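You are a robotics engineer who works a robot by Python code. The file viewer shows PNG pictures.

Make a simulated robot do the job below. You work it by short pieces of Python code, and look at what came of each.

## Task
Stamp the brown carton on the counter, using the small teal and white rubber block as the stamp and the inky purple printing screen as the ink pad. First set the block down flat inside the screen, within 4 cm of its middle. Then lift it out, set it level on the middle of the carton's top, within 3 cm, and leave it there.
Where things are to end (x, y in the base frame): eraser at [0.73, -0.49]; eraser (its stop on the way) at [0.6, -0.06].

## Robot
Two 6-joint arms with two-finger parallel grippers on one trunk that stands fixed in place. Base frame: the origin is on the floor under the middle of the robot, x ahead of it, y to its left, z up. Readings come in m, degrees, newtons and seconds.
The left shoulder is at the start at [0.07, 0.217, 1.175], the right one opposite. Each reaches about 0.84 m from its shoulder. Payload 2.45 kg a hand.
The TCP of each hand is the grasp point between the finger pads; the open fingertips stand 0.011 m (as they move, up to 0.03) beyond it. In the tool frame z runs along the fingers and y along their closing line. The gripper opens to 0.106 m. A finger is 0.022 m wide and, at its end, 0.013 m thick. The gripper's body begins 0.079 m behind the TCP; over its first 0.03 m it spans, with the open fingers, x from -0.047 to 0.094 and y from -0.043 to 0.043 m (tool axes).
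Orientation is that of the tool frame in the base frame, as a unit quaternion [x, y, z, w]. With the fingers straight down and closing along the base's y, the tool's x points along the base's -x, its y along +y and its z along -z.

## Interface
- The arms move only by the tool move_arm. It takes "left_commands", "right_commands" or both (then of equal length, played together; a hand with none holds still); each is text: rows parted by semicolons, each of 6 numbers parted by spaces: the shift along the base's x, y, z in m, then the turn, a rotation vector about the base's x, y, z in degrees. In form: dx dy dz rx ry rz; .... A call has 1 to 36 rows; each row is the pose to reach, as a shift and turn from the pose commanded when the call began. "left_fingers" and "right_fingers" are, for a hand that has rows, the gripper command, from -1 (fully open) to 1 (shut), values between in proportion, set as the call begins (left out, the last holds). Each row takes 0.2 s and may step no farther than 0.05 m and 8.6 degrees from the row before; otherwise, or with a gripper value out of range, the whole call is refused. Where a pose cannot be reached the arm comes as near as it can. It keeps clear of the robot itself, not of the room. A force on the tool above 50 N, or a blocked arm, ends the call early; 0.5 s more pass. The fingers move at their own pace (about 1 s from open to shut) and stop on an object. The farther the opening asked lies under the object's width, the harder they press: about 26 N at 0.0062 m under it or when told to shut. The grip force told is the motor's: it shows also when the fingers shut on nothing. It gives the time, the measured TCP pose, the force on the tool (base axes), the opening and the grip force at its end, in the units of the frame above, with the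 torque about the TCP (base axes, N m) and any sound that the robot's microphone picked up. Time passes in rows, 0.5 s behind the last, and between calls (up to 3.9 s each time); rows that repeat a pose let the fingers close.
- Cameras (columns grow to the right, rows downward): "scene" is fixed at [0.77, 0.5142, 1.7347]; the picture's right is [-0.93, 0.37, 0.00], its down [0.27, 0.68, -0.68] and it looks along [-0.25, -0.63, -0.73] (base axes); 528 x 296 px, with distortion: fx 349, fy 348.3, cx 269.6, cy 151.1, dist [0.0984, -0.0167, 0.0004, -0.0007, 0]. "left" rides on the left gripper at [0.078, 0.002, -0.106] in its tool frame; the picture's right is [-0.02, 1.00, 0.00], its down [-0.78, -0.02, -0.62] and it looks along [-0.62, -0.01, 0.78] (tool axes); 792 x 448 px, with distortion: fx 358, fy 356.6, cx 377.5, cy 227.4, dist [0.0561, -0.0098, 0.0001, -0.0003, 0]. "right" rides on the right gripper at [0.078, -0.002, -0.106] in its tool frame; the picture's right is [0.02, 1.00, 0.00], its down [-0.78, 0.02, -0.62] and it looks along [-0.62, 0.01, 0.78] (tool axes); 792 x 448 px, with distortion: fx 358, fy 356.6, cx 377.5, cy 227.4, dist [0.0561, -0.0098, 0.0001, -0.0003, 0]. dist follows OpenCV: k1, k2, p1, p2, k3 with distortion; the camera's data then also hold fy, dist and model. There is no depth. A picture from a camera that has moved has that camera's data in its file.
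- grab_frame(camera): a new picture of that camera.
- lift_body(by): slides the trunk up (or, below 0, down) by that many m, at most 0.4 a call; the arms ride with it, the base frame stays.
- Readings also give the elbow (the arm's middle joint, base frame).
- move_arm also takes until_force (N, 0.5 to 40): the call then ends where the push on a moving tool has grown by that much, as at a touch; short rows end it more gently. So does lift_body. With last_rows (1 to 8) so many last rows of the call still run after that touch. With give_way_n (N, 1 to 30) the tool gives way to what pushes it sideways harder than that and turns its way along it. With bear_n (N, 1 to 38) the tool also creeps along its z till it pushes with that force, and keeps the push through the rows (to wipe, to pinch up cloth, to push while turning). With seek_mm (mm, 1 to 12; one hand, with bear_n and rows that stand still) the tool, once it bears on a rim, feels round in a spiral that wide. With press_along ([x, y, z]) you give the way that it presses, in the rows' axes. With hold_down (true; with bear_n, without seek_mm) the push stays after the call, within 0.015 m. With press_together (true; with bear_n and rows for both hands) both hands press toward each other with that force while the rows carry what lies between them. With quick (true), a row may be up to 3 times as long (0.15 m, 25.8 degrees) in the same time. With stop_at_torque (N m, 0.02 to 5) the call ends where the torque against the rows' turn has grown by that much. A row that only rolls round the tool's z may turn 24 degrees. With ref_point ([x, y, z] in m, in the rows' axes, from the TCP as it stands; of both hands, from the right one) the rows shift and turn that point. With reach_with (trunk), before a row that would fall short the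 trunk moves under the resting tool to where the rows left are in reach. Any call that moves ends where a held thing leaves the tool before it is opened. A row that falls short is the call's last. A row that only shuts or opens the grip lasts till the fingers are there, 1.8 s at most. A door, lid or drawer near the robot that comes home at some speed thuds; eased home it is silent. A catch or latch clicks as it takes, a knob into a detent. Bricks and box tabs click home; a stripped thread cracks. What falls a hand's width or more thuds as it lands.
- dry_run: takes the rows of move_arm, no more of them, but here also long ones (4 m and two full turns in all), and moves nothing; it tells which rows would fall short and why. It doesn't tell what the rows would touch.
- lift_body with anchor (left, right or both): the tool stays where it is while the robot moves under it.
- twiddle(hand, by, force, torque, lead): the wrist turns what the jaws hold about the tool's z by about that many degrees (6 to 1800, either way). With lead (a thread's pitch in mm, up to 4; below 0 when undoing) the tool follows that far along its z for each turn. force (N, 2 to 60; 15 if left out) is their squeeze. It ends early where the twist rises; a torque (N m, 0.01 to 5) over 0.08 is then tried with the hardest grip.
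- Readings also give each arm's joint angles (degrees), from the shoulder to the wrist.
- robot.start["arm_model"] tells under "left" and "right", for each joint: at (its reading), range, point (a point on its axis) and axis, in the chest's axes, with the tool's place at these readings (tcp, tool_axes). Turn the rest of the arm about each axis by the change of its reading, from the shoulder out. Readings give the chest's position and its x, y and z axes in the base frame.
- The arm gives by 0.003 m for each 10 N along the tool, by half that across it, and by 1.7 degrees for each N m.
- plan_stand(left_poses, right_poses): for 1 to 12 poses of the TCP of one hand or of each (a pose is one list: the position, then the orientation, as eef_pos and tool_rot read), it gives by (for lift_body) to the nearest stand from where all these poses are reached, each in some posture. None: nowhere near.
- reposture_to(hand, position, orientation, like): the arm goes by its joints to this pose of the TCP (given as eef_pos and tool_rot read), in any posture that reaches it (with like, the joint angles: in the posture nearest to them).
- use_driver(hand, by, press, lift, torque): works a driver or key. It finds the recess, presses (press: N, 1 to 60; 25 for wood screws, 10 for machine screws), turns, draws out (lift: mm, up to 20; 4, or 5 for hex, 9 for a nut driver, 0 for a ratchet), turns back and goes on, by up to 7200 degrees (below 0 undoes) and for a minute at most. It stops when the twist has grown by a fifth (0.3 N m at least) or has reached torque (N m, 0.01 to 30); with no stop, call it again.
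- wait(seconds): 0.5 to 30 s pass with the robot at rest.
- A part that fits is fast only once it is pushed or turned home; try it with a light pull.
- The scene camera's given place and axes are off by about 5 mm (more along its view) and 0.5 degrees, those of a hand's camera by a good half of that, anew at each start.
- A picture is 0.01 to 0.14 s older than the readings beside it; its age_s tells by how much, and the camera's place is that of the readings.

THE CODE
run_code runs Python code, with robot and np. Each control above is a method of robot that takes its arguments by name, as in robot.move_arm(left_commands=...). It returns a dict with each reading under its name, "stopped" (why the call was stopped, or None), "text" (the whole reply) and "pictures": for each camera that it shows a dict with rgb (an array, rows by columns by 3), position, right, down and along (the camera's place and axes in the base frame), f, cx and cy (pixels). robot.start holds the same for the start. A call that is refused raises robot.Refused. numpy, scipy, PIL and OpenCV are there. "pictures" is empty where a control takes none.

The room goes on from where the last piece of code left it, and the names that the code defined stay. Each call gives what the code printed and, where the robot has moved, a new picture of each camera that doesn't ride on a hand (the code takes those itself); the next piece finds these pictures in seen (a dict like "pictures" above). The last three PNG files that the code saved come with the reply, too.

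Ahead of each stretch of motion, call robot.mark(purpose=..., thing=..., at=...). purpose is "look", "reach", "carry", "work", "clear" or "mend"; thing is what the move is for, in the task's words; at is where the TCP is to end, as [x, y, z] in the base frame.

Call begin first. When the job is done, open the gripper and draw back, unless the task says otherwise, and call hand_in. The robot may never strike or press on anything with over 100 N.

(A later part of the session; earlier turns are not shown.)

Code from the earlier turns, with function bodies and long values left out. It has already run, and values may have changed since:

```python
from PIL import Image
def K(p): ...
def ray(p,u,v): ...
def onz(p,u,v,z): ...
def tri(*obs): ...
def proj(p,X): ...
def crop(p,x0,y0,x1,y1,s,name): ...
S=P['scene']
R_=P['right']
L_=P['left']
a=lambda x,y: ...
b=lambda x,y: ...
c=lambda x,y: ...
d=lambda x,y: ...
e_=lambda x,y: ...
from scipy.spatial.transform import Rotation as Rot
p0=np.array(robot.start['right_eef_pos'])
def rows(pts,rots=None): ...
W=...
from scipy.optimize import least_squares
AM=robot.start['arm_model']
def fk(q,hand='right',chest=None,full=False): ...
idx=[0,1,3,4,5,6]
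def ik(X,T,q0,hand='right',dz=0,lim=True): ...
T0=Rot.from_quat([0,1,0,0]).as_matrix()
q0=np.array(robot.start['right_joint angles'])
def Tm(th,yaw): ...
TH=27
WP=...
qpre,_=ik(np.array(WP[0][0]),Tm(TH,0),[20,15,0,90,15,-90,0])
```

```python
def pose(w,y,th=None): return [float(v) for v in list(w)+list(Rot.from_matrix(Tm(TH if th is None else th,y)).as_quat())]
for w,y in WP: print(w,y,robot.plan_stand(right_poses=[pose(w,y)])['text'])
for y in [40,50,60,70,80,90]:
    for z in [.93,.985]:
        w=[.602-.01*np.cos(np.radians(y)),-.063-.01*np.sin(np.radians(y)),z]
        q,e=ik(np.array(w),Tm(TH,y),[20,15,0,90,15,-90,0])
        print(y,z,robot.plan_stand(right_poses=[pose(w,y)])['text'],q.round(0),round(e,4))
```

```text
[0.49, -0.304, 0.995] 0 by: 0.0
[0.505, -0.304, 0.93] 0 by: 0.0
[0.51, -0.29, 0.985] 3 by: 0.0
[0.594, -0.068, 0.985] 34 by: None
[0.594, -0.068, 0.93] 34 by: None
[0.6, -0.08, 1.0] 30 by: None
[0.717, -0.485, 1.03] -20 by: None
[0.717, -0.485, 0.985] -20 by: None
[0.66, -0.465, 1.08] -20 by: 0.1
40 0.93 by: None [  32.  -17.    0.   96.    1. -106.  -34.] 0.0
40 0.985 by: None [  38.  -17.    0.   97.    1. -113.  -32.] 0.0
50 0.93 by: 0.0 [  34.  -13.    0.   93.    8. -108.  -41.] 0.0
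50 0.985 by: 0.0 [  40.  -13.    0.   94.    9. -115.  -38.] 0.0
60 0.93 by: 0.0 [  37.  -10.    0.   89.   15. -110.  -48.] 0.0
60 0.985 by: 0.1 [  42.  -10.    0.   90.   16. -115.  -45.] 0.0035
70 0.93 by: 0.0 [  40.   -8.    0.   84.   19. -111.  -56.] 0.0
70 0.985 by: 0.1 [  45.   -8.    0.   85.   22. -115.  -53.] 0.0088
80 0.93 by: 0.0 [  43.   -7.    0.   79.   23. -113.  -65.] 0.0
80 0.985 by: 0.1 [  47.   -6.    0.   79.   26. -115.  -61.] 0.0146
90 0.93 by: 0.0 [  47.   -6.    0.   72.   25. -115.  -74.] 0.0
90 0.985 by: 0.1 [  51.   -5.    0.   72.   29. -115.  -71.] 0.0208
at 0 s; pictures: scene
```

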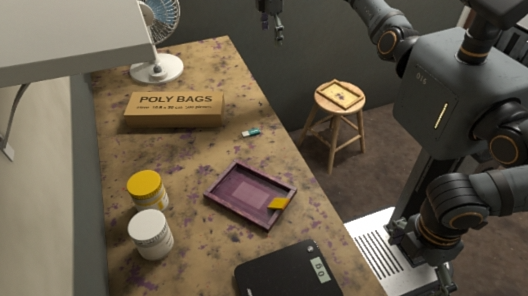

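```python
def rv(T,Tfrom): return np.degrees(Rot.from_matrix(T@Tfrom.T).as_rotvec())
for th in [25,27,30,33,36,40,45]:
    y=-22
    o=.022*np.sin(np.radians(th))
    w=np.array([.726-o*np.cos(np.radians(y)),-.488-o*np.sin(np.radians(y)),.986])
    q,e=ik(w,Tm(th,y),[20,15,0,90,15,-90,0])
    print(th,robot.plan_stand(right_poses=[pose(w,y,th)])['text'],q.round(0),round(e,4))
    print('    ',robot.dry_run(right_commands=rows([w-p0],[rv(Tm(th,y),T0)]))['text'])
```

```text
25 by: None [ 71.  24.   0.  35.   7. -82.   2.] 0.0
     right hand would fall short: row 1 (row 1: joint 2 at its end (1 is at the shoulder); short by 0.098 m and 8.0 degrees; another posture of the arm reaches the last pose; with reach_with the robot looks for a place from which the rows are in reach)
27 by: None [ 67.  24.   0.  41.   9. -83.   3.] 0.0
     right hand would fall short: row 1 (row 1: joint 2 at its end (1 is at the shoulder); short by 0.093 m and 8.0 degrees; another posture of the arm reaches the last pose; with reach_with the robot looks for a place from which the rows are in reach)
30 by: 0.0 [ 62.  25.   0.  48.  10. -83.   4.] 0.0
     right hand would fall short: row 1 (row 1: joint 2 at its end (1 is at the shoulder); short by 0.083 m and 8.0 degrees; another posture of the arm reaches the last pose; with reach_with the robot looks for a place from which the rows are in reach)
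33 by: 0.0 [ 58.  26.   0.  54.  11. -81.   5.] 0.0
     right hand would fall short: row 1 (row 1: joint 2 at its end (1 is at the shoulder); short by 0.072 m and 7.0 degrees; another posture of the arm reaches the last pose; with reach_with the robot looks for a place from which the rows are in reach)
36 by: 0.0 [ 55.  27.   0.  59.  12. -80.   6.] 0.0
     right hand would fall short: row 1 (row 1: joint 2 at its end (1 is at the shoulder); short by 0.064 m and 7.0 degrees; another posture of the arm reaches the last pose; with reach_with the robot looks for a place from which the rows are in reach)
40 by: 0.0 [ 51.  27.   0.  64.  13. -77.   8.] 0.0
     right hand would fall short: row 1 (row 1: joint 2 at its end (1 is at the shoulder); short by 0.052 m and 7.0 degrees; another posture of the arm reaches the last pose; with reach_with the robot looks for a place from which the rows are in reach)
45 by: 0.0 [ 46.  29.   0.  70.  14. -73.  11.] 0.0
     right hand would fall short: row 1 (row 1: joint 2 at its end (1 is at the shoulder); short by 0.038 m and 5.0 degrees; another posture of the arm reaches the last pose; with reach_with the robot looks for a place from which the rows are in reach)
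at 0 s; pictures: scene
```

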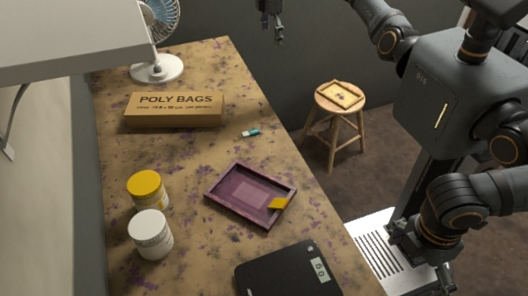

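```python
TH=30
WP=[([.495,-.304,.995],0),([.503,-.304,.93],0),([.53,-.25,.98],12),([.595,-.072,.98],50),([.595,-.072,.93],50),([.64,-.25,1.02],18),([.716,-.484,1.02],-21),([.716,-.484,.985],-21),([.66,-.465,1.06],-21)]
for w,y in WP:
    q,e=ik(np.array(w),Tm(TH,y),[20,15,0,90,15,-90,0]);print('  ',w,q.round(0),round(e,4),robot.plan_stand(right_poses=[pose(w,y)])['text'])
print(robot.plan_stand(right_poses=[pose(w,y) for w,y in WP])['text'])
qpre,_=ik(np.array(WP[0][0]),Tm(TH,0),[20,15,0,90,15,-90,0])
for s in np.linspace(0,1,9):
    X,T=fk(q0+(qpre-q0)*s);print(round(s,2),X,T[:,2])
```

```text
[0.495, -0.304, 0.995] [  18.   45.    0.  127.   45. -105.   26.] 0.0 by: 0.0
   [0.503, -0.304, 0.93] [  9.  39.   0. 125.  37. -97.  21.] 0.0 by: 0.0
   [0.53, -0.25, 0.98] [  23.   21.    0.  121.   29. -111.    3.] 0.0 by: 0.0
   [0.595, -0.072, 0.98] [  38.  -12.    0.   96.   12. -112.  -38.] 0.0 by: 0.0
   [0.595, -0.072, 0.93] [  32.  -12.    0.   95.   11. -106.  -40.] 0.0 by: 0.0
   [0.64, -0.25, 1.02] [  45.   12.    0.   92.   22. -108.  -12.] 0.0 by: 0.0
   [0.716, -0.484, 1.02] [ 66.  25.   0.  47.  10. -86.   2.] 0.0 by: 0.0
   [0.716, -0.484, 0.985] [ 62.  25.   0.  48.  11. -82.   3.] 0.0 by: 0.0
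   [0.66, -0.465, 1.06] [  57.   30.    0.   72.   16. -101.    7.] 0.0 by: 0.0
by: 0.0
0.0 [ 0.373  -0.4738  1.1466] [ 0.0046 -0.0008 -1.    ]
0.12 [ 0.3908 -0.4655  1.1108] [ 0.0266 -0.0252 -0.9993]
0.25 [ 0.4085 -0.4521  1.0787] [ 0.064  -0.0439 -0.997 ]
0.38 [ 0.426  -0.4339  1.0508] [ 0.1156 -0.055  -0.9918]
0.5 [ 0.4428 -0.4117  1.028 ] [ 0.1794 -0.0577 -0.9821]
0.62 [ 0.4585 -0.3865  1.0107] [ 0.2527 -0.0519 -0.9662]
0.75 [ 0.4727 -0.3592  0.9994] [ 0.3327 -0.0388 -0.9423]
0.88 [ 0.485  -0.3313  0.9942] [ 0.4161 -0.0205 -0.9091]
1.0 [ 0.495 -0.304  0.995] [ 0.5   -0.    -0.866]
at 0 s; pictures: scene
```

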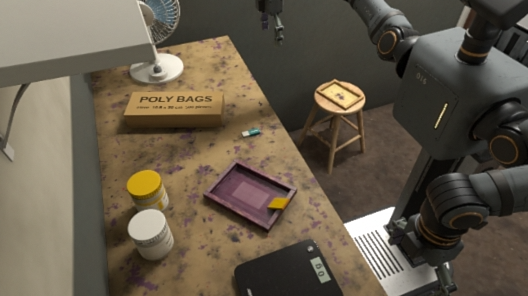

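```python
robot.mark(purpose='reach',thing='teal and white rubber block',at=[.503,-.304,.93])
pre=np.array([.495,-.304,.995])
r=robot.reposture_to(hand='right',position=[float(v) for v in pre],orientation=pose(pre,0)[3:],like=[float(v) for v in qpre])
print(r['text'])
g=robot.grab_frame(camera='right');R1=g['pictures']['right'];print({k:v for k,v in R1.items() if k!='rgb'})
crop(R1,0,0,792,448,2,'a.png')
```

```text
t: 3.2
left_eef_pos: [0.4022, 0.3369, 1.0755]
left_tool_rot: [0.0, 1.0, 0.0, -0.001]
left_ft_force: [-0.4, -0.1, -0.5]
left_wrist_torque: [0.02, -0.01, -0.01]
left_grip_width: 0.1059
left_grasp_force: 0.0
left_joint angles: [-0.7, 135.7, 0.0, 118.1, 131.8, -69.6, 20.5]
left_elbow: [0.1016, 0.4221, 1.3881]
right_eef_pos: [0.4955, -0.3046, 0.9951]
right_tool_rot: [0.002, 0.967, 0.0, 0.256]
right_ft_force: [0.3, -0.2, 0.0]
right_wrist_torque: [-0.03, -0.03, 0.02]
right_grip_width: 0.106
right_grasp_force: 0.2
right_joint angles: [17.8, 45.0, 0.0, 127.8, 45.6, -105.0, 26.8]
right_elbow: [0.1633, -0.4279, 0.9806]
trunk travel left (down, up): [-0.647, 0.293]
chest position: [0.0026, 0.0008, 1.1748]
chest axes: [[1.0, 0.0, -0.0022], [0.0, 1.0, 0.0], [0.0022, 0.0, 1.0]]
{'position': array([ 0.3759, -0.3053,  1.0456]), 'right': array([-0.0153,  0.9998, -0.0104]), 'down': array([0.3707, 0.0153, 0.9287]), 'along': array([ 0.9286,  0.0104, -0.3709]), 'f': 358.0, 'cx': 377.5, 'cy': 227.4, 'fy': 356.6, 'dist': array([ 0.0561, -0.0098,  0.0001, -0.0003,  0.    ]), 'model': 'radial', 'age_s': 0.072}
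at 3 s; pictures: scene, a.png
```

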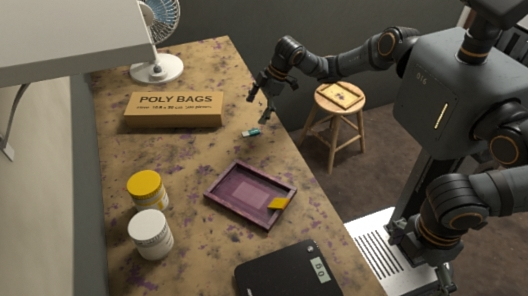

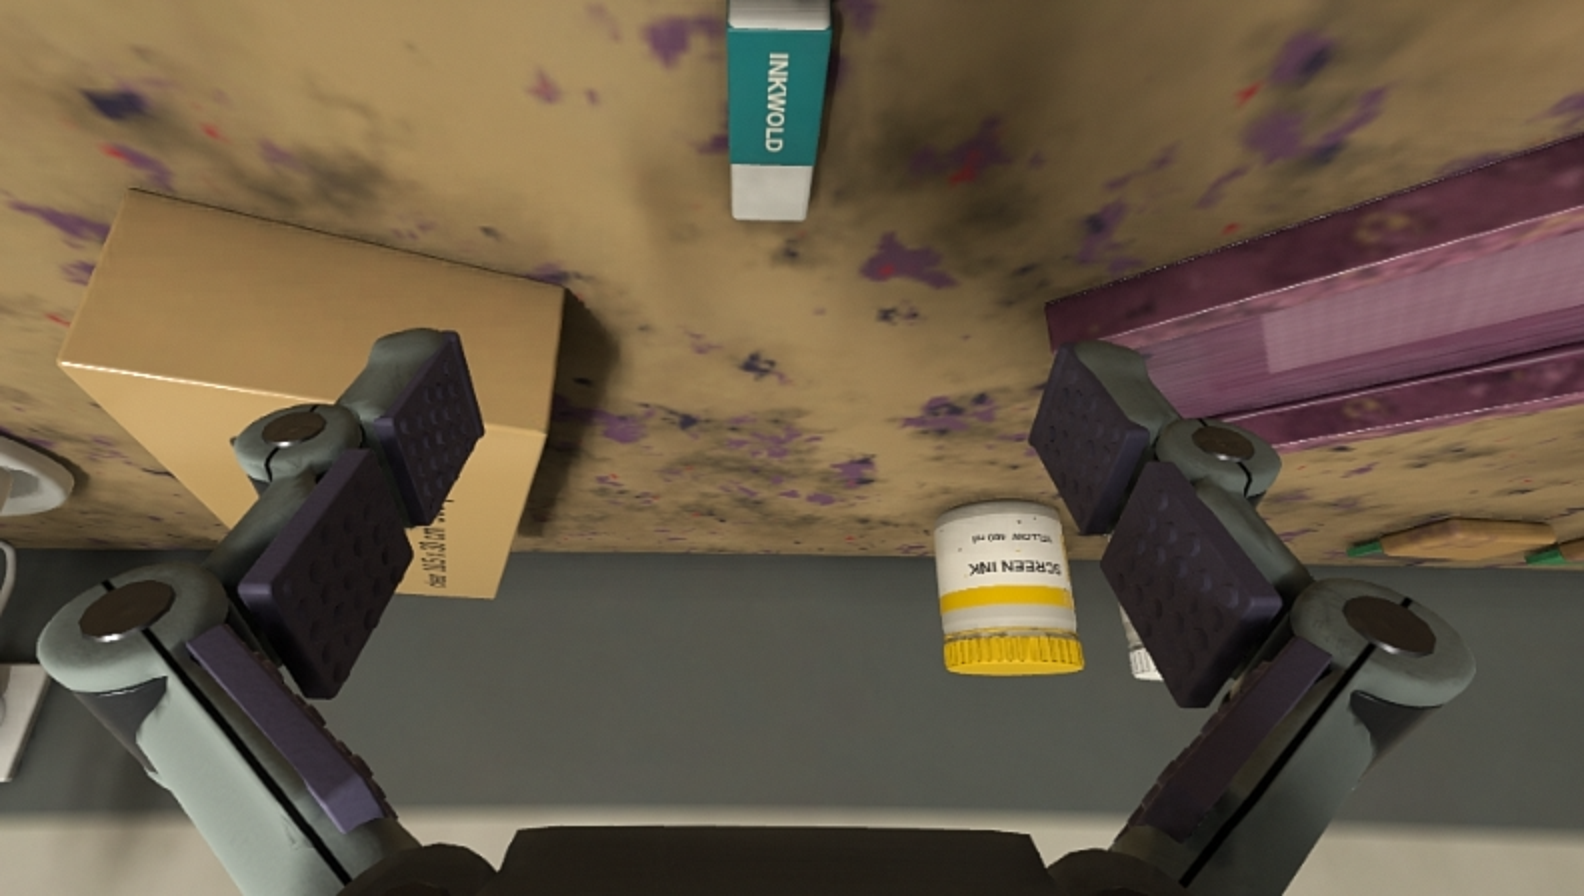

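```python
h=lambda x,y:(R1,(x+.5)/2-.5,(y+.5)/2-.5)
for n,o in dict(spot=(h(757,365),c(872,490)),spot2=(h(117,103),c(400,166)),red=(h(210,131),c(458,190)),red2=(h(113,151),c(351,214)),cb=(h(565,288),c(693,362)),cb2=(h(130,189),c(330,254)),ct=(h(61,362),c(326,377)),ct2=(h(546,435),c(722,492)),ct3=(h(495,598),c(340,997)),
     p1=(h(544,89),c(785,143)),p2=(h(592,97),c(824,150)),red3=(h(1247,94),d(202,277)),red4=(h(1231,229),d(225,489)),sc=(h(1262,314),d(318,657)),sc2=(h(1272,370),d(372,816))).items():
    X,e=tri(*o);print(n,X,np.array(e))
for z in [.906,.909]:
  for q in [(728,28),(831,29),(731,164),(814,166),(733,219),(806,220)]:print(z,onz(*h(*q),z))
print('frame',onz(*h(1046,304),.896))
for z in [.915,.92,.925]: print(z,onz(*h(1055,357),z))
```

```text
spot [ 0.6525 -0.3019  0.8925] [0.0002 0.0002]
spot2 [ 0.5234 -0.4689  0.8914] [0. 0.]
red [ 0.5314 -0.4515  0.8914] [0. 0.]
red2 [ 0.5405 -0.4832  0.8914] [0.0003 0.0003]
cb [ 0.5954 -0.3723  0.8936] [0.0004 0.0004]
cb2 [ 0.5549 -0.4896  0.8921] [0.0004 0.0004]
ct [ 0.5543 -0.4886  0.9506] [0.0001 0.0001]
ct2 [ 0.5967 -0.373   0.9508] [0.0006 0.0006]
ct3 [ 0.8972 -0.4847  0.951 ] [0.0001 0.0001]
p1 [ 0.5134 -0.3583  0.8914] [0.0001 0.0001]
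p2 [ 0.5155 -0.3467  0.8912] [0. 0.]
red3 [ 0.509  -0.1849  0.8948] [0.0003 0.0003]
red4 [ 0.5589 -0.1569  0.8941] [0.0003 0.0003]
sc [ 0.5999 -0.1211  0.898 ] [0.0003 0.0003]
sc2 [ 0.6539 -0.079   0.8909] [0.0001 0.0001]
0.906 [ 0.4841 -0.3108  0.906 ]
0.906 [ 0.4839 -0.2893  0.906 ]
0.906 [ 0.5216 -0.3108  0.906 ]
0.906 [ 0.5217 -0.2893  0.906 ]
0.906 [ 0.5424 -0.3106  0.906 ]
0.906 [ 0.5423 -0.2897  0.906 ]
0.909 [ 0.4818 -0.3107  0.909 ]
0.909 [ 0.4816 -0.2897  0.909 ]
0.909 [ 0.5185 -0.3107  0.909 ]
0.909 [ 0.5186 -0.2897  0.909 ]
0.909 [ 0.5389 -0.3105  0.909 ]
0.909 [ 0.5387 -0.29    0.909 ]
frame [ 0.5976 -0.1981  0.896 ]
0.915 [ 0.6027 -0.1954  0.915 ]
0.92 [ 0.594  -0.1996  0.92  ]
0.925 [ 0.5853 -0.2038  0.925 ]
at 3 s; pictures: none, as the robot has not moved
```

```python
obs={ 'spot':([h(757,365),c(872,490),a(812,518)],'c'),'spot2':([h(117,103),c(400,166),a(990,205)],'c'),'red':([h(210,131),c(458,190)],'c'),'red2':([h(113,151),c(351,214)],'c'),
'cb':([h(565,288),c(693,362)],'c'),'cb2':([h(130,189),c(330,254)],'c'),'ct':([h(61,362),c(326,377),a(908,95)],'t'),'ct2':([h(546,435),c(722,492),a(886,274)],'t'),'ct3':([h(495,598),c(340,997),a(110,283)],'t'),'ct4':([a(182,97),c(46,941)],'t'),
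'p1':([h(544,89),c(785,143)],'c'),'p2':([h(592,97),c(824,150)],'c'),'red3':([h(1247,94),d(202,277),b(818,70)],'c'),'red4':([h(1231,229),d(225,489)],'c'),
'red5':([a(1125,28),(R_,275,100)],'c'),'blk':([d(705,185),b(895,285)],'c'),'bl2':([e_(482,273),b(997,768)],'c'),
's1':([b(537,363),d(318,657)],'s'),'s2':([b(797,497),d(873,453)],'s'),'s3':([b(688,640),d(897,633),e_(300,525)],'s'),'s4':([b(417,497),d(372,816),e_(103,710),h(1272,370)],'s')}
def adj(p,v):
    M=np.stack([p['right'],p['down'],p['along']],1);M2=M@Rot.from_rotvec(v[3:]).as_matrix()
    q=dict(p);q['position']=p['position']+M@v[:3];q['right'],q['down'],q['along']=M2.T;return q
which=lambda p:0 if p is S else (2 if p is L_ else 1)
names=list(obs);X0=np.array([tri(*obs[n][0])[0] for n in names])
T1=Rot.from_quat(g['right_tool_rot']).as_matrix();p1=np.array(g['right_eef_pos'])
sym=[(h(294,428),h(1222,441)),(h(127,611),h(1389,626)),(h(484,433),h(1029,441)),(h(413,556),h(1101,564))]
def res(x):
    v=x[:18].reshape(3,6);zs=dict(zip('cts',x[18:21]));X=x[21:21+3*len(names)].reshape(-1,3);F=x[21+3*len(names):].reshape(-1,3)
    out=[v[0,:3]/[.005,.005,.008],v[0,3:]/np.radians(.5),v[1,:3]/.003,v[1,3:]/np.radians(.3),v[2,:3]/.003,v[2,3:]/np.radians(.3)]
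    for n,Xi in zip(names,X):
        for p,u,w in obs[n][0]: out.append((proj(adj(p,v[which(p)]),Xi)[0]-[u,w])/.8)
        out.append([(Xi[2]-zs[obs[n][1]])/.0004])
    for (l,r_),f in zip(sym,F):
        for o,sg in ((l,-1),(r_,1)): out.append((proj(adj(R1,v[1]),p1+T1@(f*[1,sg,1]))[0]-o[1:])/.8)
    out.append([(F[2,1]-.053)/.001]);out.append((F[[0,1,3],1]-[.066,.066,.05])/.01)
    return np.concatenate(out)
x0=np.r_[np.zeros(18),.894,.952,.896,X0.ravel(),[.01,.066,-.02,.01,.066,-.06,-.011,.053,.01,-.011,.05,-.025]]
s=least_squares(res,x0,loss='soft_l1',x_scale=.001)
V=s.x[:18].reshape(3,6);print(V[:,:3],np.degrees(V[:,3:]),s.x[18:21],s.cost,np.sqrt(np.diag(np.linalg.inv(s.jac.T@s.jac)))[18:21])
XX=dict(zip(names,s.x[21:21+3*len(names)].reshape(-1,3)));print(s.x[-12:].reshape(-1,3))
print('carton',np.mean([XX[k] for k in ['ct','ct2','ct3','ct4']],0),'screen',np.mean([XX[k] for k in ['s1','s2','s3','s4']],0))
R1a=adj(R1,V[1]);R0a=adj(R_,V[1]);Sa=adj(S,V[0])
print(tri((R1a,)+h(728,28)[1:],(R0a,)+c(995,82)[1:]),tri((R1a,)+h(831,29)[1:],(R0a,)+c(1070,80)[1:]))
for q in [(728,28),(831,29),(733,219),(806,220)]:print(onz(R1a,*h(*q)[1:],s.x[18]+.012))
print('frame top',tri((R1a,)+h(1055,357)[1:],(Sa,)+b(455,143)[1:]))
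```

```text
Traceback (most recent call last):
  File "code13", line 12, in <module>
    T1=Rot.from_quat(g['right_tool_rot']).as_matrix();p1=np.array(g['right_eef_pos'])
                     ~^^^^^^^^^^^^^^^^^^
KeyError: 'right_tool_rot'
at 3 s; pictures: none, as the robot has not moved
```

```python
T1=Rot.from_quat(r['right_tool_rot']).as_matrix();p1=np.array(r['right_eef_pos'])
sym=[(h(294,428),h(1222,441)),(h(127,611),h(1389,626)),(h(484,433),h(1029,441)),(h(413,556),h(1101,564))]
def res(x):
    v=x[:18].reshape(3,6);zs=dict(zip('cts',x[18:21]));X=x[21:21+3*len(names)].reshape(-1,3);F=x[21+3*len(names):].reshape(-1,3)
    out=[v[0,:3]/[.005,.005,.008],v[0,3:]/np.radians(.5),v[1,:3]/.003,v[1,3:]/np.radians(.3),v[2,:3]/.003,v[2,3:]/np.radians(.3)]
    for n,Xi in zip(names,X):
        for p,u,w in obs[n][0]: out.append((proj(adj(p,v[which(p)]),Xi)[0]-[u,w])/.8)
        out.append([(Xi[2]-zs[obs[n][1]])/.0004])
    for (l,r_),f in zip(sym,F):
        for o,sg in ((l,-1),(r_,1)): out.append((proj(adj(R1,v[1]),p1+T1@(f*[1,sg,1]))[0]-o[1:])/.8)
    out.append([(F[2,1]-.053)/.001]);out.append((F[[0,1,3],1]-[.066,.066,.05])/.01)
    return np.concatenate(out)
x0=np.r_[np.zeros(18),.894,.952,.896,X0.ravel(),[.01,.066,-.02,.01,.066,-.06,-.011,.053,.01,-.011,.05,-.025]]
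s=least_squares(res,x0,loss='soft_l1',x_scale=.001)
V=s.x[:18].reshape(3,6);print(V[:,:3],np.degrees(V[:,3:]),s.x[18:21],s.cost,np.sqrt(np.diag(np.linalg.inv(s.jac.T@s.jac)))[18:21])
XX=dict(zip(names,s.x[21:21+3*len(names)].reshape(-1,3)));print(s.x[-12:].reshape(-1,3))
print('carton',np.mean([XX[k] for k in ['ct','ct2','ct3','ct4']],0),'screen',np.mean([XX[k] for k in ['s1','s2','s3','s4']],0))
R1a=adj(R1,V[1]);R0a=adj(R_,V[1]);Sa=adj(S,V[0])
print(tri((R1a,)+h(728,28)[1:],(R0a,)+c(995,82)[1:]),tri((R1a,)+h(831,29)[1:],(R0a,)+c(1070,80)[1:]))
for q in [(728,28),(831,29),(733,219),(806,220)]:print(onz(R1a,*h(*q)[1:],s.x[18]+.012))
print('frame top',tri((R1a,)+h(1055,357)[1:],(Sa,)+b(455,143)[1:]))
```

```text
[[ 0.0023  0.0025 -0.0083]
 [-0.0016  0.0013  0.0007]
 [ 0.001  -0.0006  0.0008]] [[-0.1934  0.0192  0.1166]
 [ 0.0058  0.1435  0.1349]
 [ 0.0369  0.0676  0.0754]] [0.8927 0.9514 0.8937] 21.26853727950836 [0.0021 0.0019 0.0022]
[[ 0.0145  0.0665 -0.0196]
 [ 0.0156  0.0661 -0.0532]
 [-0.0072  0.053   0.0085]
 [-0.0047  0.0529 -0.0262]]
carton [ 0.7263 -0.4874  0.9514] screen [ 0.6018 -0.0602  0.8937]
(array([ 0.4861, -0.3118,  0.9062]), [np.float64(0.00018043183102581695), np.float64(0.0001804318310257982)]) (array([ 0.4878, -0.29  ,  0.9027]), [np.float64(0.00044195587764049967), np.float64(0.0004419558776403948)])
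[ 0.487  -0.3119  0.9047]
[ 0.4868 -0.29    0.9047]
[ 0.5462 -0.3116  0.9047]
[ 0.5461 -0.2904  0.9047]
frame top (array([ 0.6064, -0.194 ,  0.9139]), [np.float64(0.0009968265552709166), np.float64(0.0009968265552710704)])
at 3 s; pictures: none, as the robot has not moved
```

```python
cmd=pre.copy();cyaw=0.
def ease(n): 
    t=np.arange(1,n+1)/n; return t*t*(3-2*t)
def show(r):
    print({k:r[k] for k in r if k.startswith('right_') or k in('t','stopped')}); print([l for l in r['text'].split('\n') if not l.startswith(('left_','right_','chest a'))])
def line(to,n,**kw):
    global cmd
    to=np.array(to,float);r=robot.move_arm(right_commands=rows([(to-cmd)*s for s in ease(n)]),**kw);cmd=to;show(r);return r
fing=lambda w:1-2*w/.106
r=line([.5065,-.301,.942],5,right_fingers=fing(.042))
R2=robot.grab_frame(camera='right')['pictures']['right'];crop(R2,230,30,530,300,4,'a.png')
```

```text
{'stopped': None, 't': 4.6, 'right_eef_pos': [0.5044, -0.3009, 0.9428], 'right_tool_rot': [0.003, 0.966, -0.001, 0.257], 'right_ft_force': [0.8, -0.8, -0.3], 'right_wrist_torque': [0.01, 0.01, -0.03], 'right_grip_width': 0.0426, 'right_grasp_force': 0.1, 'right_joint angles': [11.3, 38.3, 0.0, 125.2, 36.6, -99.8, 21.4], 'right_elbow': [0.1442, -0.4025, 0.9528]}
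['t: 4.6', "right joints allow a turn about the tool's z of: [150.0, -190.0]", 'trunk travel left (down, up): [-0.647, 0.293]', 'chest position: [0.0027, 0.0009, 1.1748]']
at 5 s; pictures: scene, a.png
```

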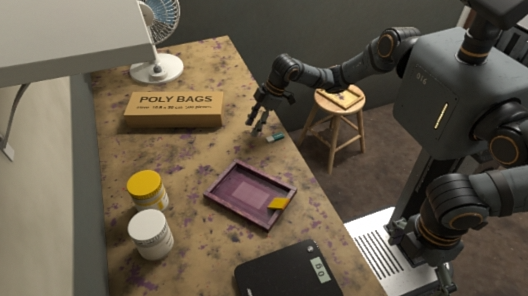

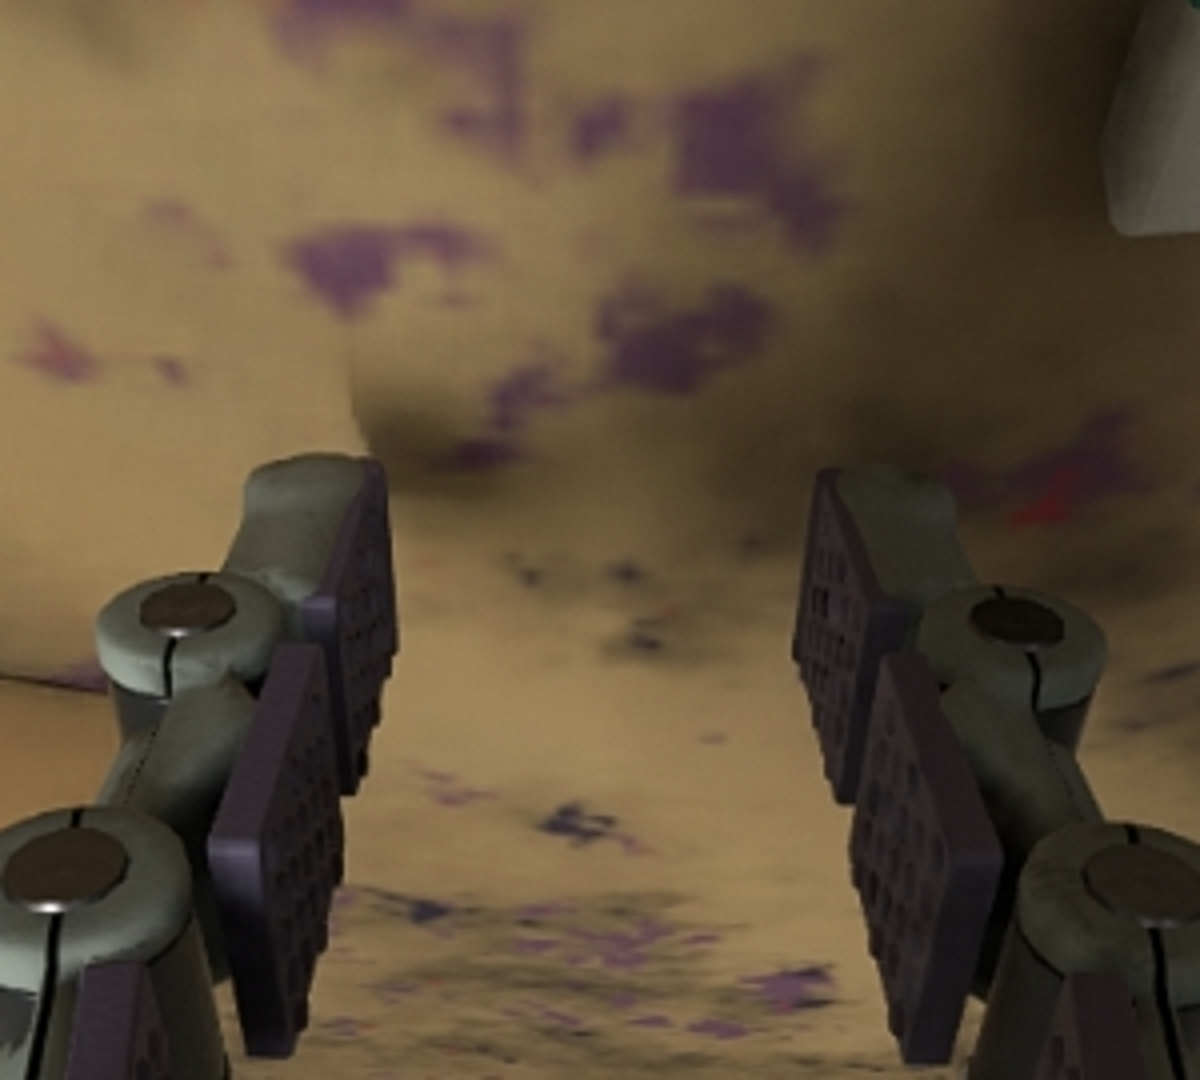

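```python
R3=robot.grab_frame(camera='right')['pictures']['right'];S3=robot.grab_frame(camera='scene')['pictures']['scene'];L3=robot.grab_frame(camera='left')['pictures']['left']
im=(255*(R3['rgb']/255.)**.7).astype(np.uint8);Image.fromarray(im).resize((1584,896),Image.BICUBIC).save('a.png')
crop(S3,220,90,310,160,12,'b.png');crop(S,220,90,310,160,12,'c.png')
print(np.abs(R3['rgb'].astype(int)-R2['rgb']).mean())
```

```text
6.5253220448532945
at 5 s; pictures: a.png, b.png, c.png
```

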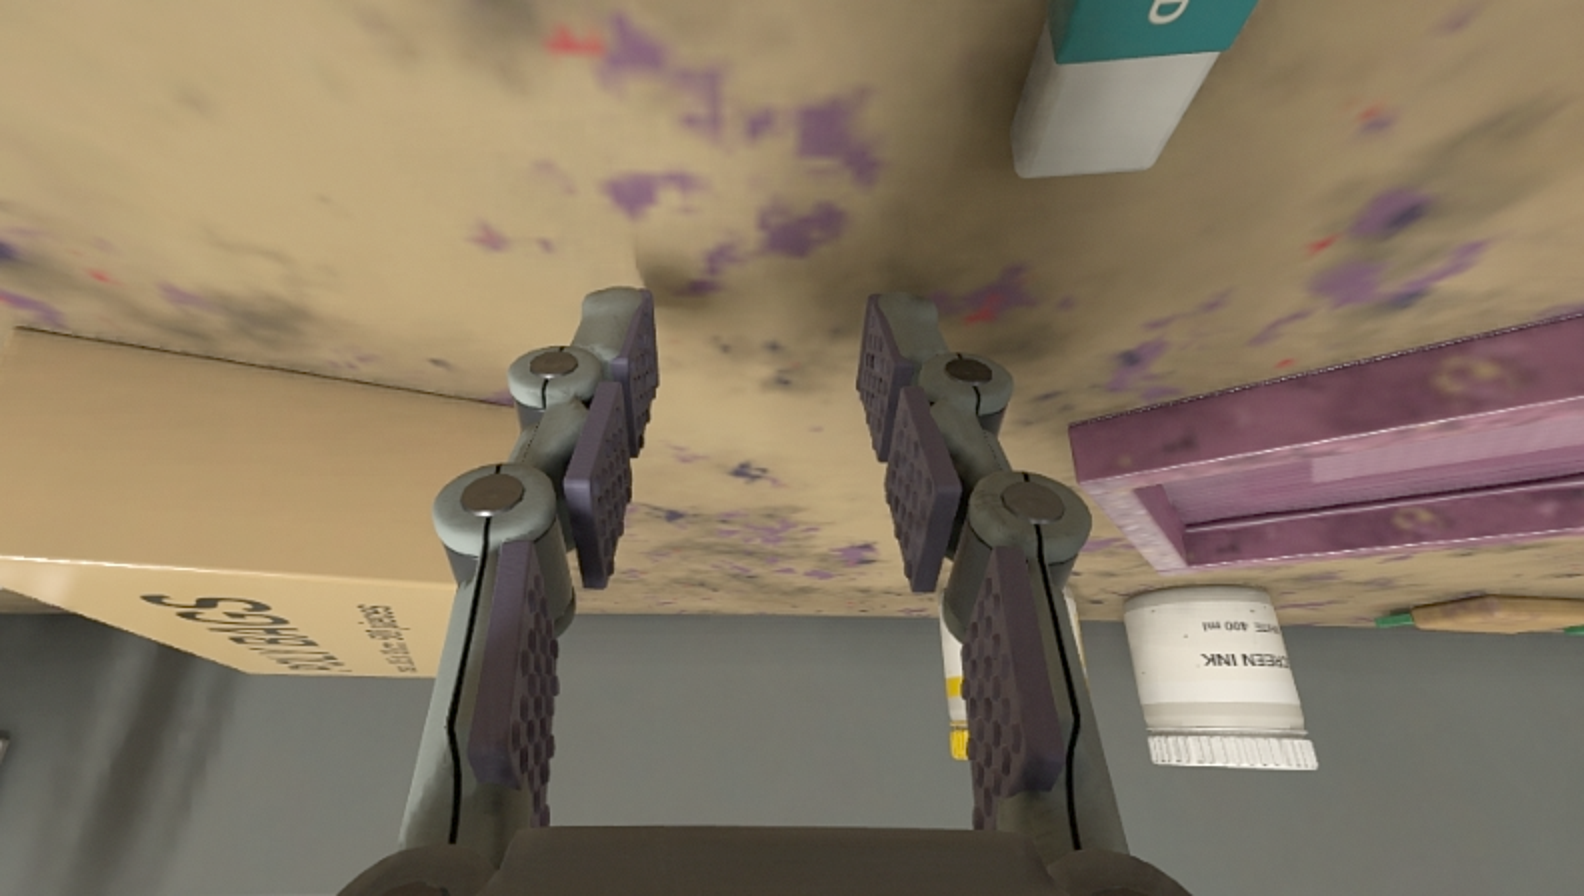

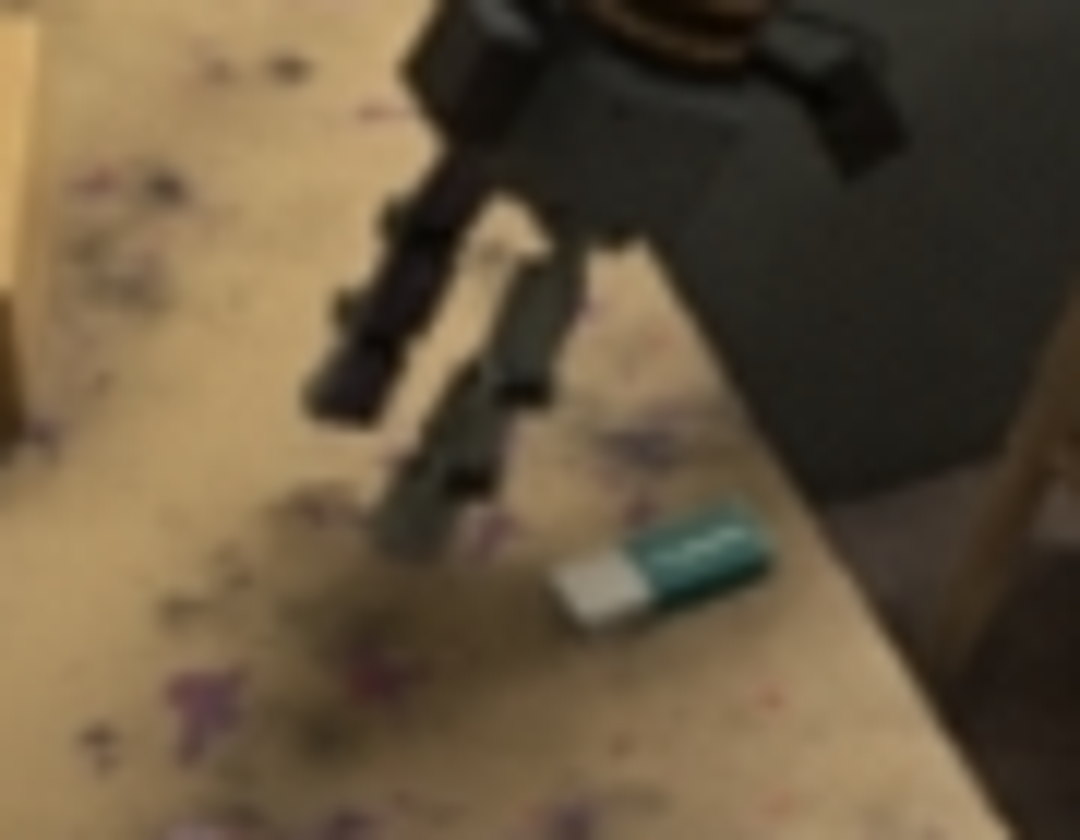

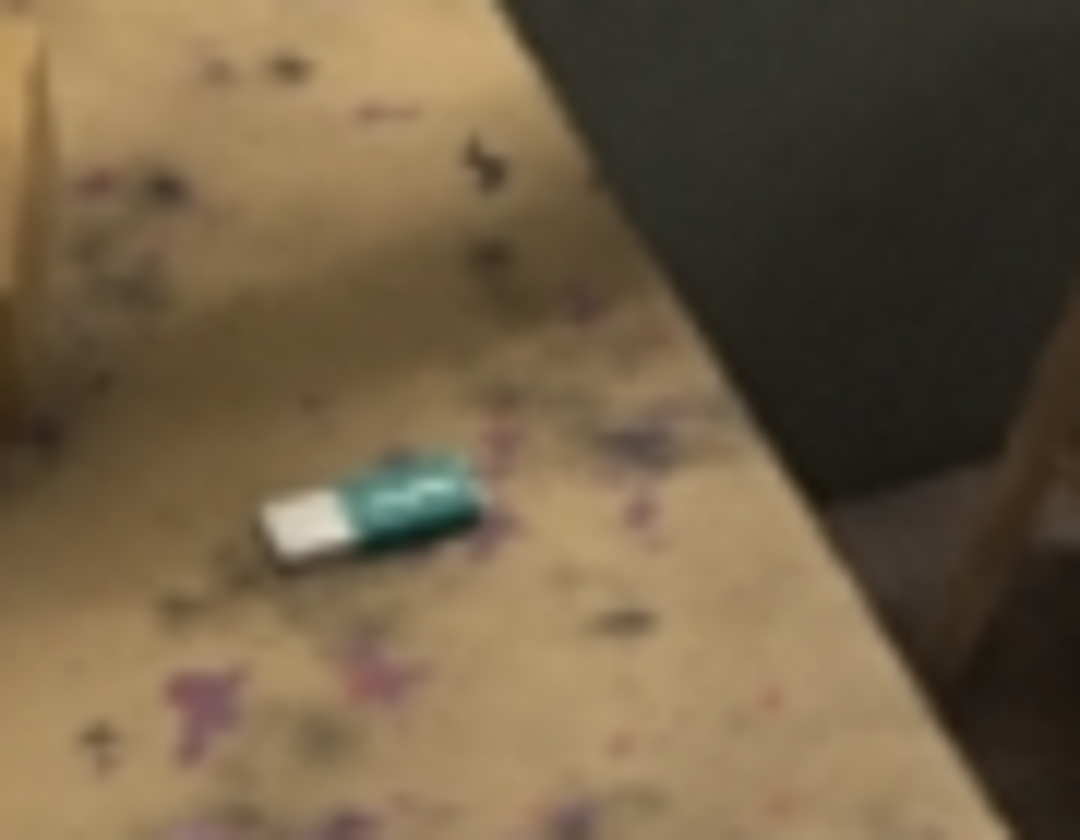

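```python
R3a=adj(R3,V[1])
k=lambda x,y:(R3a,(x+.5)/2-.5,(y+.5)/2-.5)
m=lambda x,y:(Sa,220+(x+.5)/12-.5,90+(y+.5)/12-.5)
ha=lambda x,y:(R1a,)+h(x,y)[1:]
ca=lambda x,y:(R0a,)+c(x,y)[1:]
for o in [(k(490,237),ha(544,89),ca(785,143)),(k(545,245),ha(592,97),ca(824,150)),(k(1321,245),ha(1247,94)),(k(100,276),ha(210,131),ca(458,190)),(k(747,470),ha(757,365),ca(872,490)),(k(1079,481),ha(1055,357))]:print(tri(*o))
B=[onz(*k(*q),.905) for q in [(1021,179),(1152,168),(1058,64),(1227,50)]];print(np.array(B))
B2=[onz(*m(*q),.905) for q in [(552,570),(583,624),(737,496),(773,545)]];print(np.array(B2),np.mean(B2,0))
B3=[onz(*m(*q),.905) for q in [(260,507),(282,560),(457,455),(482,505)]];print(np.array(B3),np.mean(B3,0))
print('edge',onz(*m(810,505),.893))
# fingertips in tool frame
T3=Rot.from_quat(r['right_tool_rot']).as_matrix()
print(R3['position'],R2['position'],np.array(r['right_eef_pos'])+T3@[.078,-.002,-.106])
Mc=np.stack([R1['right'],R1['down'],R1['along']],1);Rtc=T1.T@Mc;ptc=T1.T@(R1['position']-p1)
CT=adj(dict(R1,position=ptc,right=Rtc[:,0],down=Rtc[:,1],along=Rtc[:,2]),V[1])
for (l,rr) in [((654,292),(868,296)),((659,383),(857,387)),((553,363),(968,370))]:
    o,d1=ray(CT,*k(*l)[1:]);o,d2=ray(CT,*k(*rr)[1:])
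    w=.0426 if l[0]>600 else .0426+2*.0135
    t=w/(d2[1]-d1[1]);print(o+t*d1,o+t*d2)
```

```text
(array([ 0.5139, -0.3594,  0.8924]), [np.float64(0.0011524396509229684), np.float64(0.0005258279491280488), np.float64(0.0006347367053202327)])
(array([ 0.5157, -0.348 ,  0.8927]), [np.float64(0.0013617420729209865), np.float64(0.0006431879234835305), np.float64(0.0007837340687764265)])
(array([ 0.5179, -0.1783,  0.8874]), [np.float64(9.133795689887346e-05), np.float64(9.133795689894095e-05)])
(array([ 0.5318, -0.4522,  0.8925]), [np.float64(0.0008829153396168264), np.float64(0.0004516186111082612), np.float64(0.0004959140896835404)])
(array([ 0.6544, -0.303 ,  0.8923]), [np.float64(0.0017278059406125304), np.float64(0.0005986765063916392), np.float64(0.0011827601305341477)])
(array([ 0.6236, -0.1869,  0.9049]), [np.float64(0.0003433380844244632), np.float64(0.000343338084424446)])
[[ 0.4794 -0.26    0.905 ]
 [ 0.4769 -0.24    0.905 ]
 [ 0.4582 -0.2628  0.905 ]
 [ 0.4561 -0.2414  0.905 ]]
[[ 0.4788 -0.2563  0.905 ]
 [ 0.4784 -0.2334  0.905 ]
 [ 0.4189 -0.2647  0.905 ]
 [ 0.4172 -0.2426  0.905 ]] [ 0.4483 -0.2493  0.905 ]
[[ 0.547  -0.3106  0.905 ]
 [ 0.548  -0.288   0.905 ]
 [ 0.4874 -0.3101  0.905 ]
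 [ 0.4879 -0.2881  0.905 ]] [ 0.5175 -0.2992  0.905 ]
edge [ 0.3957 -0.2648  0.893 ]
[ 0.3848 -0.3032  0.9918] [ 0.3848 -0.3032  0.9918] [ 0.384  -0.3021  0.996 ]
[ 0.0133 -0.0211  0.029 ] [0.0137 0.0215 0.0283]
[-0.007  -0.0212  0.0271] [-0.0067  0.0214  0.0264]
[ 0.0135 -0.035   0.001 ] [ 0.0143  0.0346 -0.0002]
at 5 s; pictures: none, as the robot has not moved
```

```python
kk=lambda x,y:np.array([(x+.5)/2-.5,(y+.5)/2-.5])
pp={'p1':(490,237),'p2':(545,245),'red3':(1321,245),'red':(100,276),'spot':(747,470),'red4':(1286,364),'cb2':(15,326)}
def pnp(p,pp):
    f=lambda v:np.r_[np.concatenate([proj(adj(p,v),XX[n])[0]-kk(*q) for n,q in pp.items()])/.8,v[:3]/.002,v[3:]/np.radians(.2)]
    s=least_squares(f,np.zeros(6),x_scale=.001);print(s.fun.round(1));return adj(p,s.x)
R3b=pnp(R3a,pp);print(R3b['position'],R3a['position'])
def tips(p,l,rr,w):
    o,d1=ray(p,*kk(*l));o,d2=ray(p,*kk(*rr));t=w/np.linalg.norm(d2-d1);return o+t*d1,o+t*d2
print('tips',tips(R3b,(654,292),(868,296),.0426),tips(R3b,(659,383),(857,387),.0426))
B=np.array([onz(R3b,*kk(*q),.9047) for q in [(1021,179),(1152,168),(1058,64),(1227,50)]]);print(B)
u=B[:2].mean(0)-B[2:].mean(0);u/=np.linalg.norm(u);print(np.degrees(np.arctan2(u[1],u[0])),B[:2].mean(0)-.03*u)
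for th in [28,30]:
  for w in [[.439,-.2555,.927],[.439,-.2555,.96]]:
    q,e=ik(np.array(w),Tm(th,6.5),r['right_joint angles']);print(q.round(0),e,robot.plan_stand(right_poses=[pose(w,6.5,th)])['text'])
from scipy.interpolate import PchipInterpolator
def path(wps,n):
    A=np.array([list(cmd)+[cyaw]]+wps,float)
    seg=np.linalg.norm(np.diff(A*[1,1,1,.002],axis=0),axis=1);s=np.r_[0,np.cumsum(seg)]/seg.sum()
    return PchipInterpolator(s,A)(ease(n))
def prow(Q): return rows(Q[:,:3]-cmd,[[0,0,y-cyaw] for y in Q[:,3]])
Q=path([[.485,-.288,.955,2],[.445,-.258,.957,6],[.439,-.2555,.945,6.5]],8);print(Q)
print(robot.dry_run(right_commands=prow(np.vstack([Q,[.439,-.2555,.927,6.5]])))['text'])
```

```text
[-0.5  0.4  1.   0.1 -0.2  0.1 -1.1 -0.8  0.8  0.9 -0.2 -0.5  0.8  0.1
  0.5  0.4  0.4 -0.5  0.1  0.1]
[ 0.3869 -0.3037  0.9932] [ 0.386  -0.3048  0.9928]
tips (array([ 0.508 , -0.3224,  0.9097]), array([ 0.5074, -0.2798,  0.9102])) (array([ 0.5247, -0.3225,  0.9214]), array([ 0.5242, -0.2799,  0.9219]))
[[ 0.4814 -0.2584  0.9047]
 [ 0.4789 -0.2382  0.9047]
 [ 0.4599 -0.2612  0.9047]
 [ 0.4579 -0.2396  0.9047]]
5.800786679468704 [ 0.4503 -0.2513  0.9047]
[  0.  41.   0. 138.  39. -99.  24.] 2.1438524301823365e-11 by: 0.0
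[   6.   44.    0.  139.   45. -104.   28.] 2.14758404184116e-13 by: 0.0
[ -2.  45.   0. 139.  40. -95.  27.] 1.5295188606013818e-08 by: 0.0
[  4.  49.   0. 140.  46. -98.  31.] 1.1674227637808575e-09 by: 0.0
[[ 0.5035 -0.2994  0.9444  0.2682]
 [ 0.4957 -0.2948  0.9505  0.9914]
 [ 0.4844 -0.2876  0.9551  2.0621]
 [ 0.47   -0.2766  0.9562  3.5058]
 [ 0.4556 -0.2651  0.9568  4.9832]
 [ 0.4455 -0.2582  0.957   5.96  ]
 [ 0.4405 -0.256   0.9496  6.3805]
 [ 0.439  -0.2555  0.945   6.5   ]]
every row is in reach
at 5 s; pictures: scene
```

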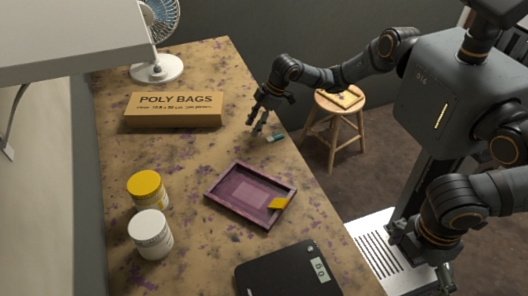

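```python
def go(wps,n,hold=0,**kw):
    global cmd,cyaw
    Q=path(wps,n);Q=np.vstack([Q]+[Q[-1]]*hold)
    r=robot.move_arm(right_commands=prow(Q),**kw);cmd=Q[-1,:3].copy();cyaw=Q[-1,3];show(r);return r
robot.mark(purpose='reach',thing='teal and white rubber block',at=[.4425,-.252,.928])
r=go([[.487,-.287,.953,2],[.449,-.256,.954,6],[.4425,-.252,.943,6.5]],7)
R4=robot.grab_frame(camera='right')['pictures']['right'];print(R4['position'])
def big(p,name='a.png'): Image.fromarray((255*(p['rgb']/255.)**.7).astype(np.uint8)).resize((1584,896),Image.BICUBIC).save(name)
big(R4)
```

```text
{'stopped': None, 't': 6.5, 'right_eef_pos': [0.4425, -0.2528, 0.9453], 'right_tool_rot': [-0.054, 0.964, 0.013, 0.26], 'right_ft_force': [0.4, 0.0, 0.3], 'right_wrist_torque': [0.0, 0.01, 0.01], 'right_grip_width': 0.0426, 'right_grasp_force': 0.0, 'right_joint angles': [2.2, 42.2, 0.0, 139.8, 39.9, -99.8, 26.5], 'right_elbow': [0.1076, -0.416, 0.9579]}
['t: 6.5', "right joints allow a turn about the tool's z of: [140.0, -200.0]", 'trunk travel left (down, up): [-0.647, 0.293]', 'chest position: [0.0024, 0.001, 1.1748]']
[ 0.3243 -0.2659  0.9949]
at 7 s; pictures: scene, a.png
```

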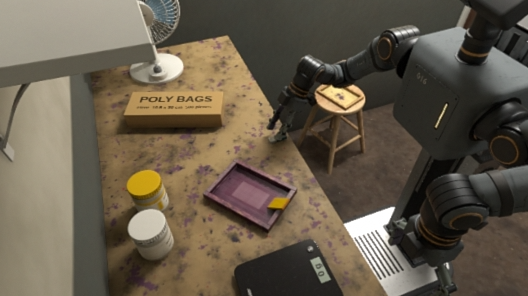

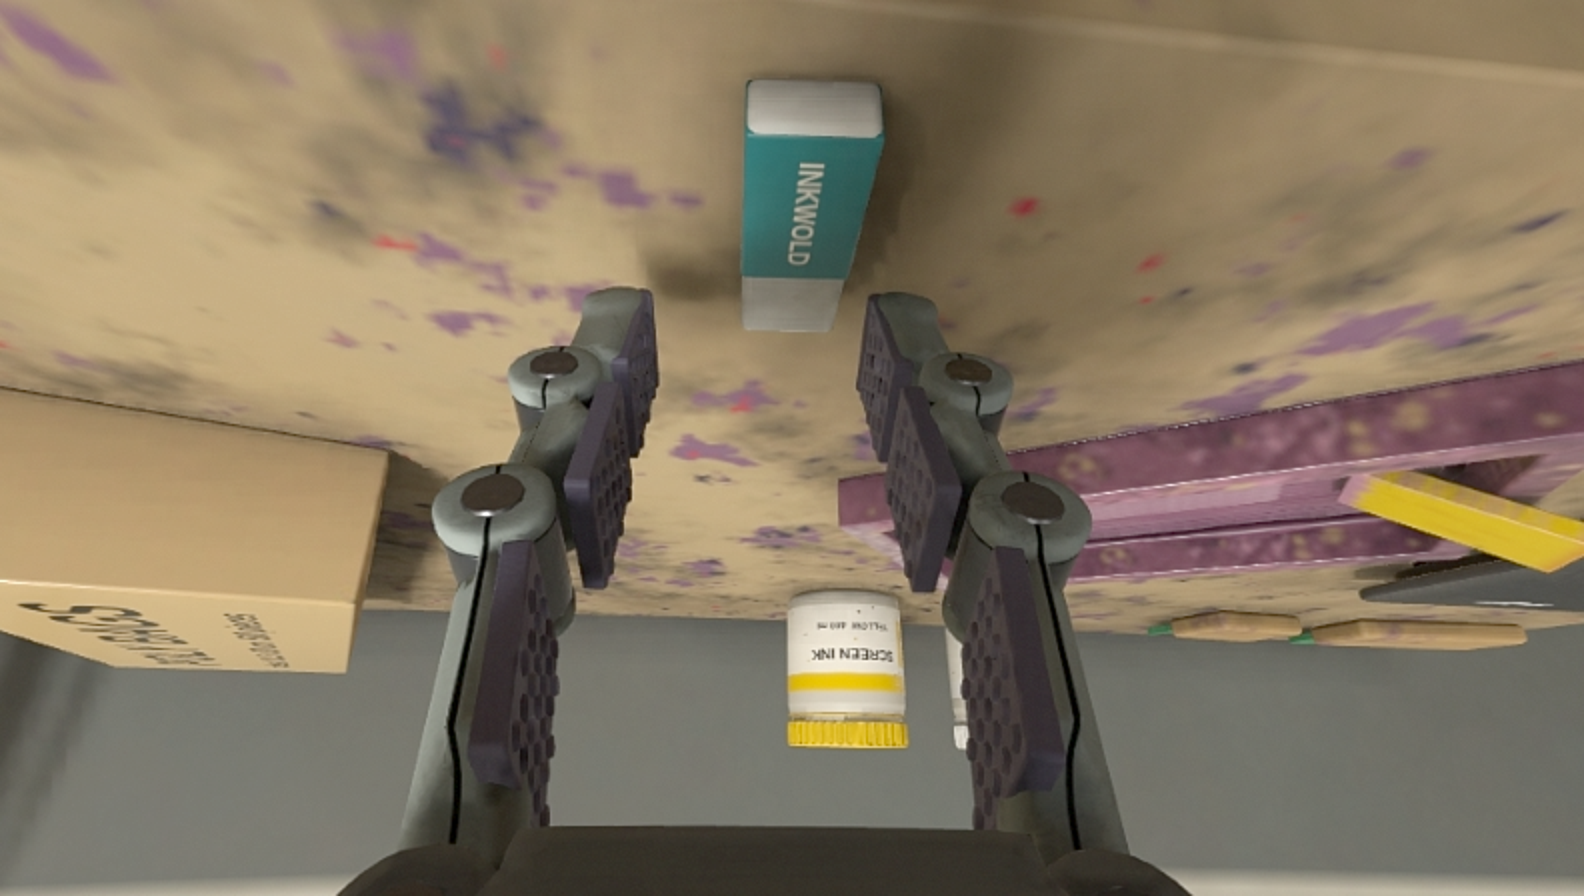

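```python
R5=robot.grab_frame(camera='right')['pictures']['right'];print(R5['position'],R4['position'])
R4a=adj(R4,V[1])
tp=np.array(tips(R4a,(654,292),(868,296),.0426));print('tips',tp,tp.mean(0))
B=np.array([onz(R4a,*kk(*q),.9047) for q in [(742,330),(832,332),(745,135),(884,138)]]);print(B,B.mean(0))
print([onz(R4a,*kk(*q),.8927) for q in [(746,80),(882,83)]])
u=B[:2].mean(0)-B[2:].mean(0);print(np.degrees(np.arctan2(u[1],u[0])),np.linalg.norm(u))
print(tri((R4a,*kk(388,452)),ha(565,288),ca(693,362)),tri((R4a,*kk(343,339)),ha(544,89),ca(785,143)),tri((R4a,*kk(838,526)),ha(1055,357),(Sa,)+b(455,143)[1:]))
big(R5)
```

```text
[ 0.3243 -0.2659  0.9949] [ 0.3243 -0.2659  0.9949]
tips [[ 0.4486 -0.2726  0.9133]
 [ 0.4432 -0.2303  0.9137]] [ 0.4459 -0.2514  0.9135]
[[ 0.4741 -0.2522  0.9047]
 [ 0.4719 -0.2307  0.9047]
 [ 0.415  -0.2584  0.9047]
 [ 0.4126 -0.236   0.9047]] [ 0.4434 -0.2443  0.9047]
[array([ 0.4152, -0.2584,  0.8927]), array([ 0.4127, -0.2357,  0.8927])]
5.535906910161617 0.05951837303655187
(array([ 0.5957, -0.3729,  0.8955]), [np.float64(0.0004550767080973623), np.float64(0.0003995782195966796), np.float64(0.000549327131858519)]) (array([ 0.5142, -0.3589,  0.8931]), [np.float64(0.0004928694441759552), np.float64(0.0003035398395094841), np.float64(0.00024130114105856576)]) (array([ 0.6064, -0.1952,  0.9137]), [np.float64(0.0017926842069989932), np.float64(0.0009722872603009296), np.float64(0.0017787988076841408)])
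at 7 s; pictures: a.png
```

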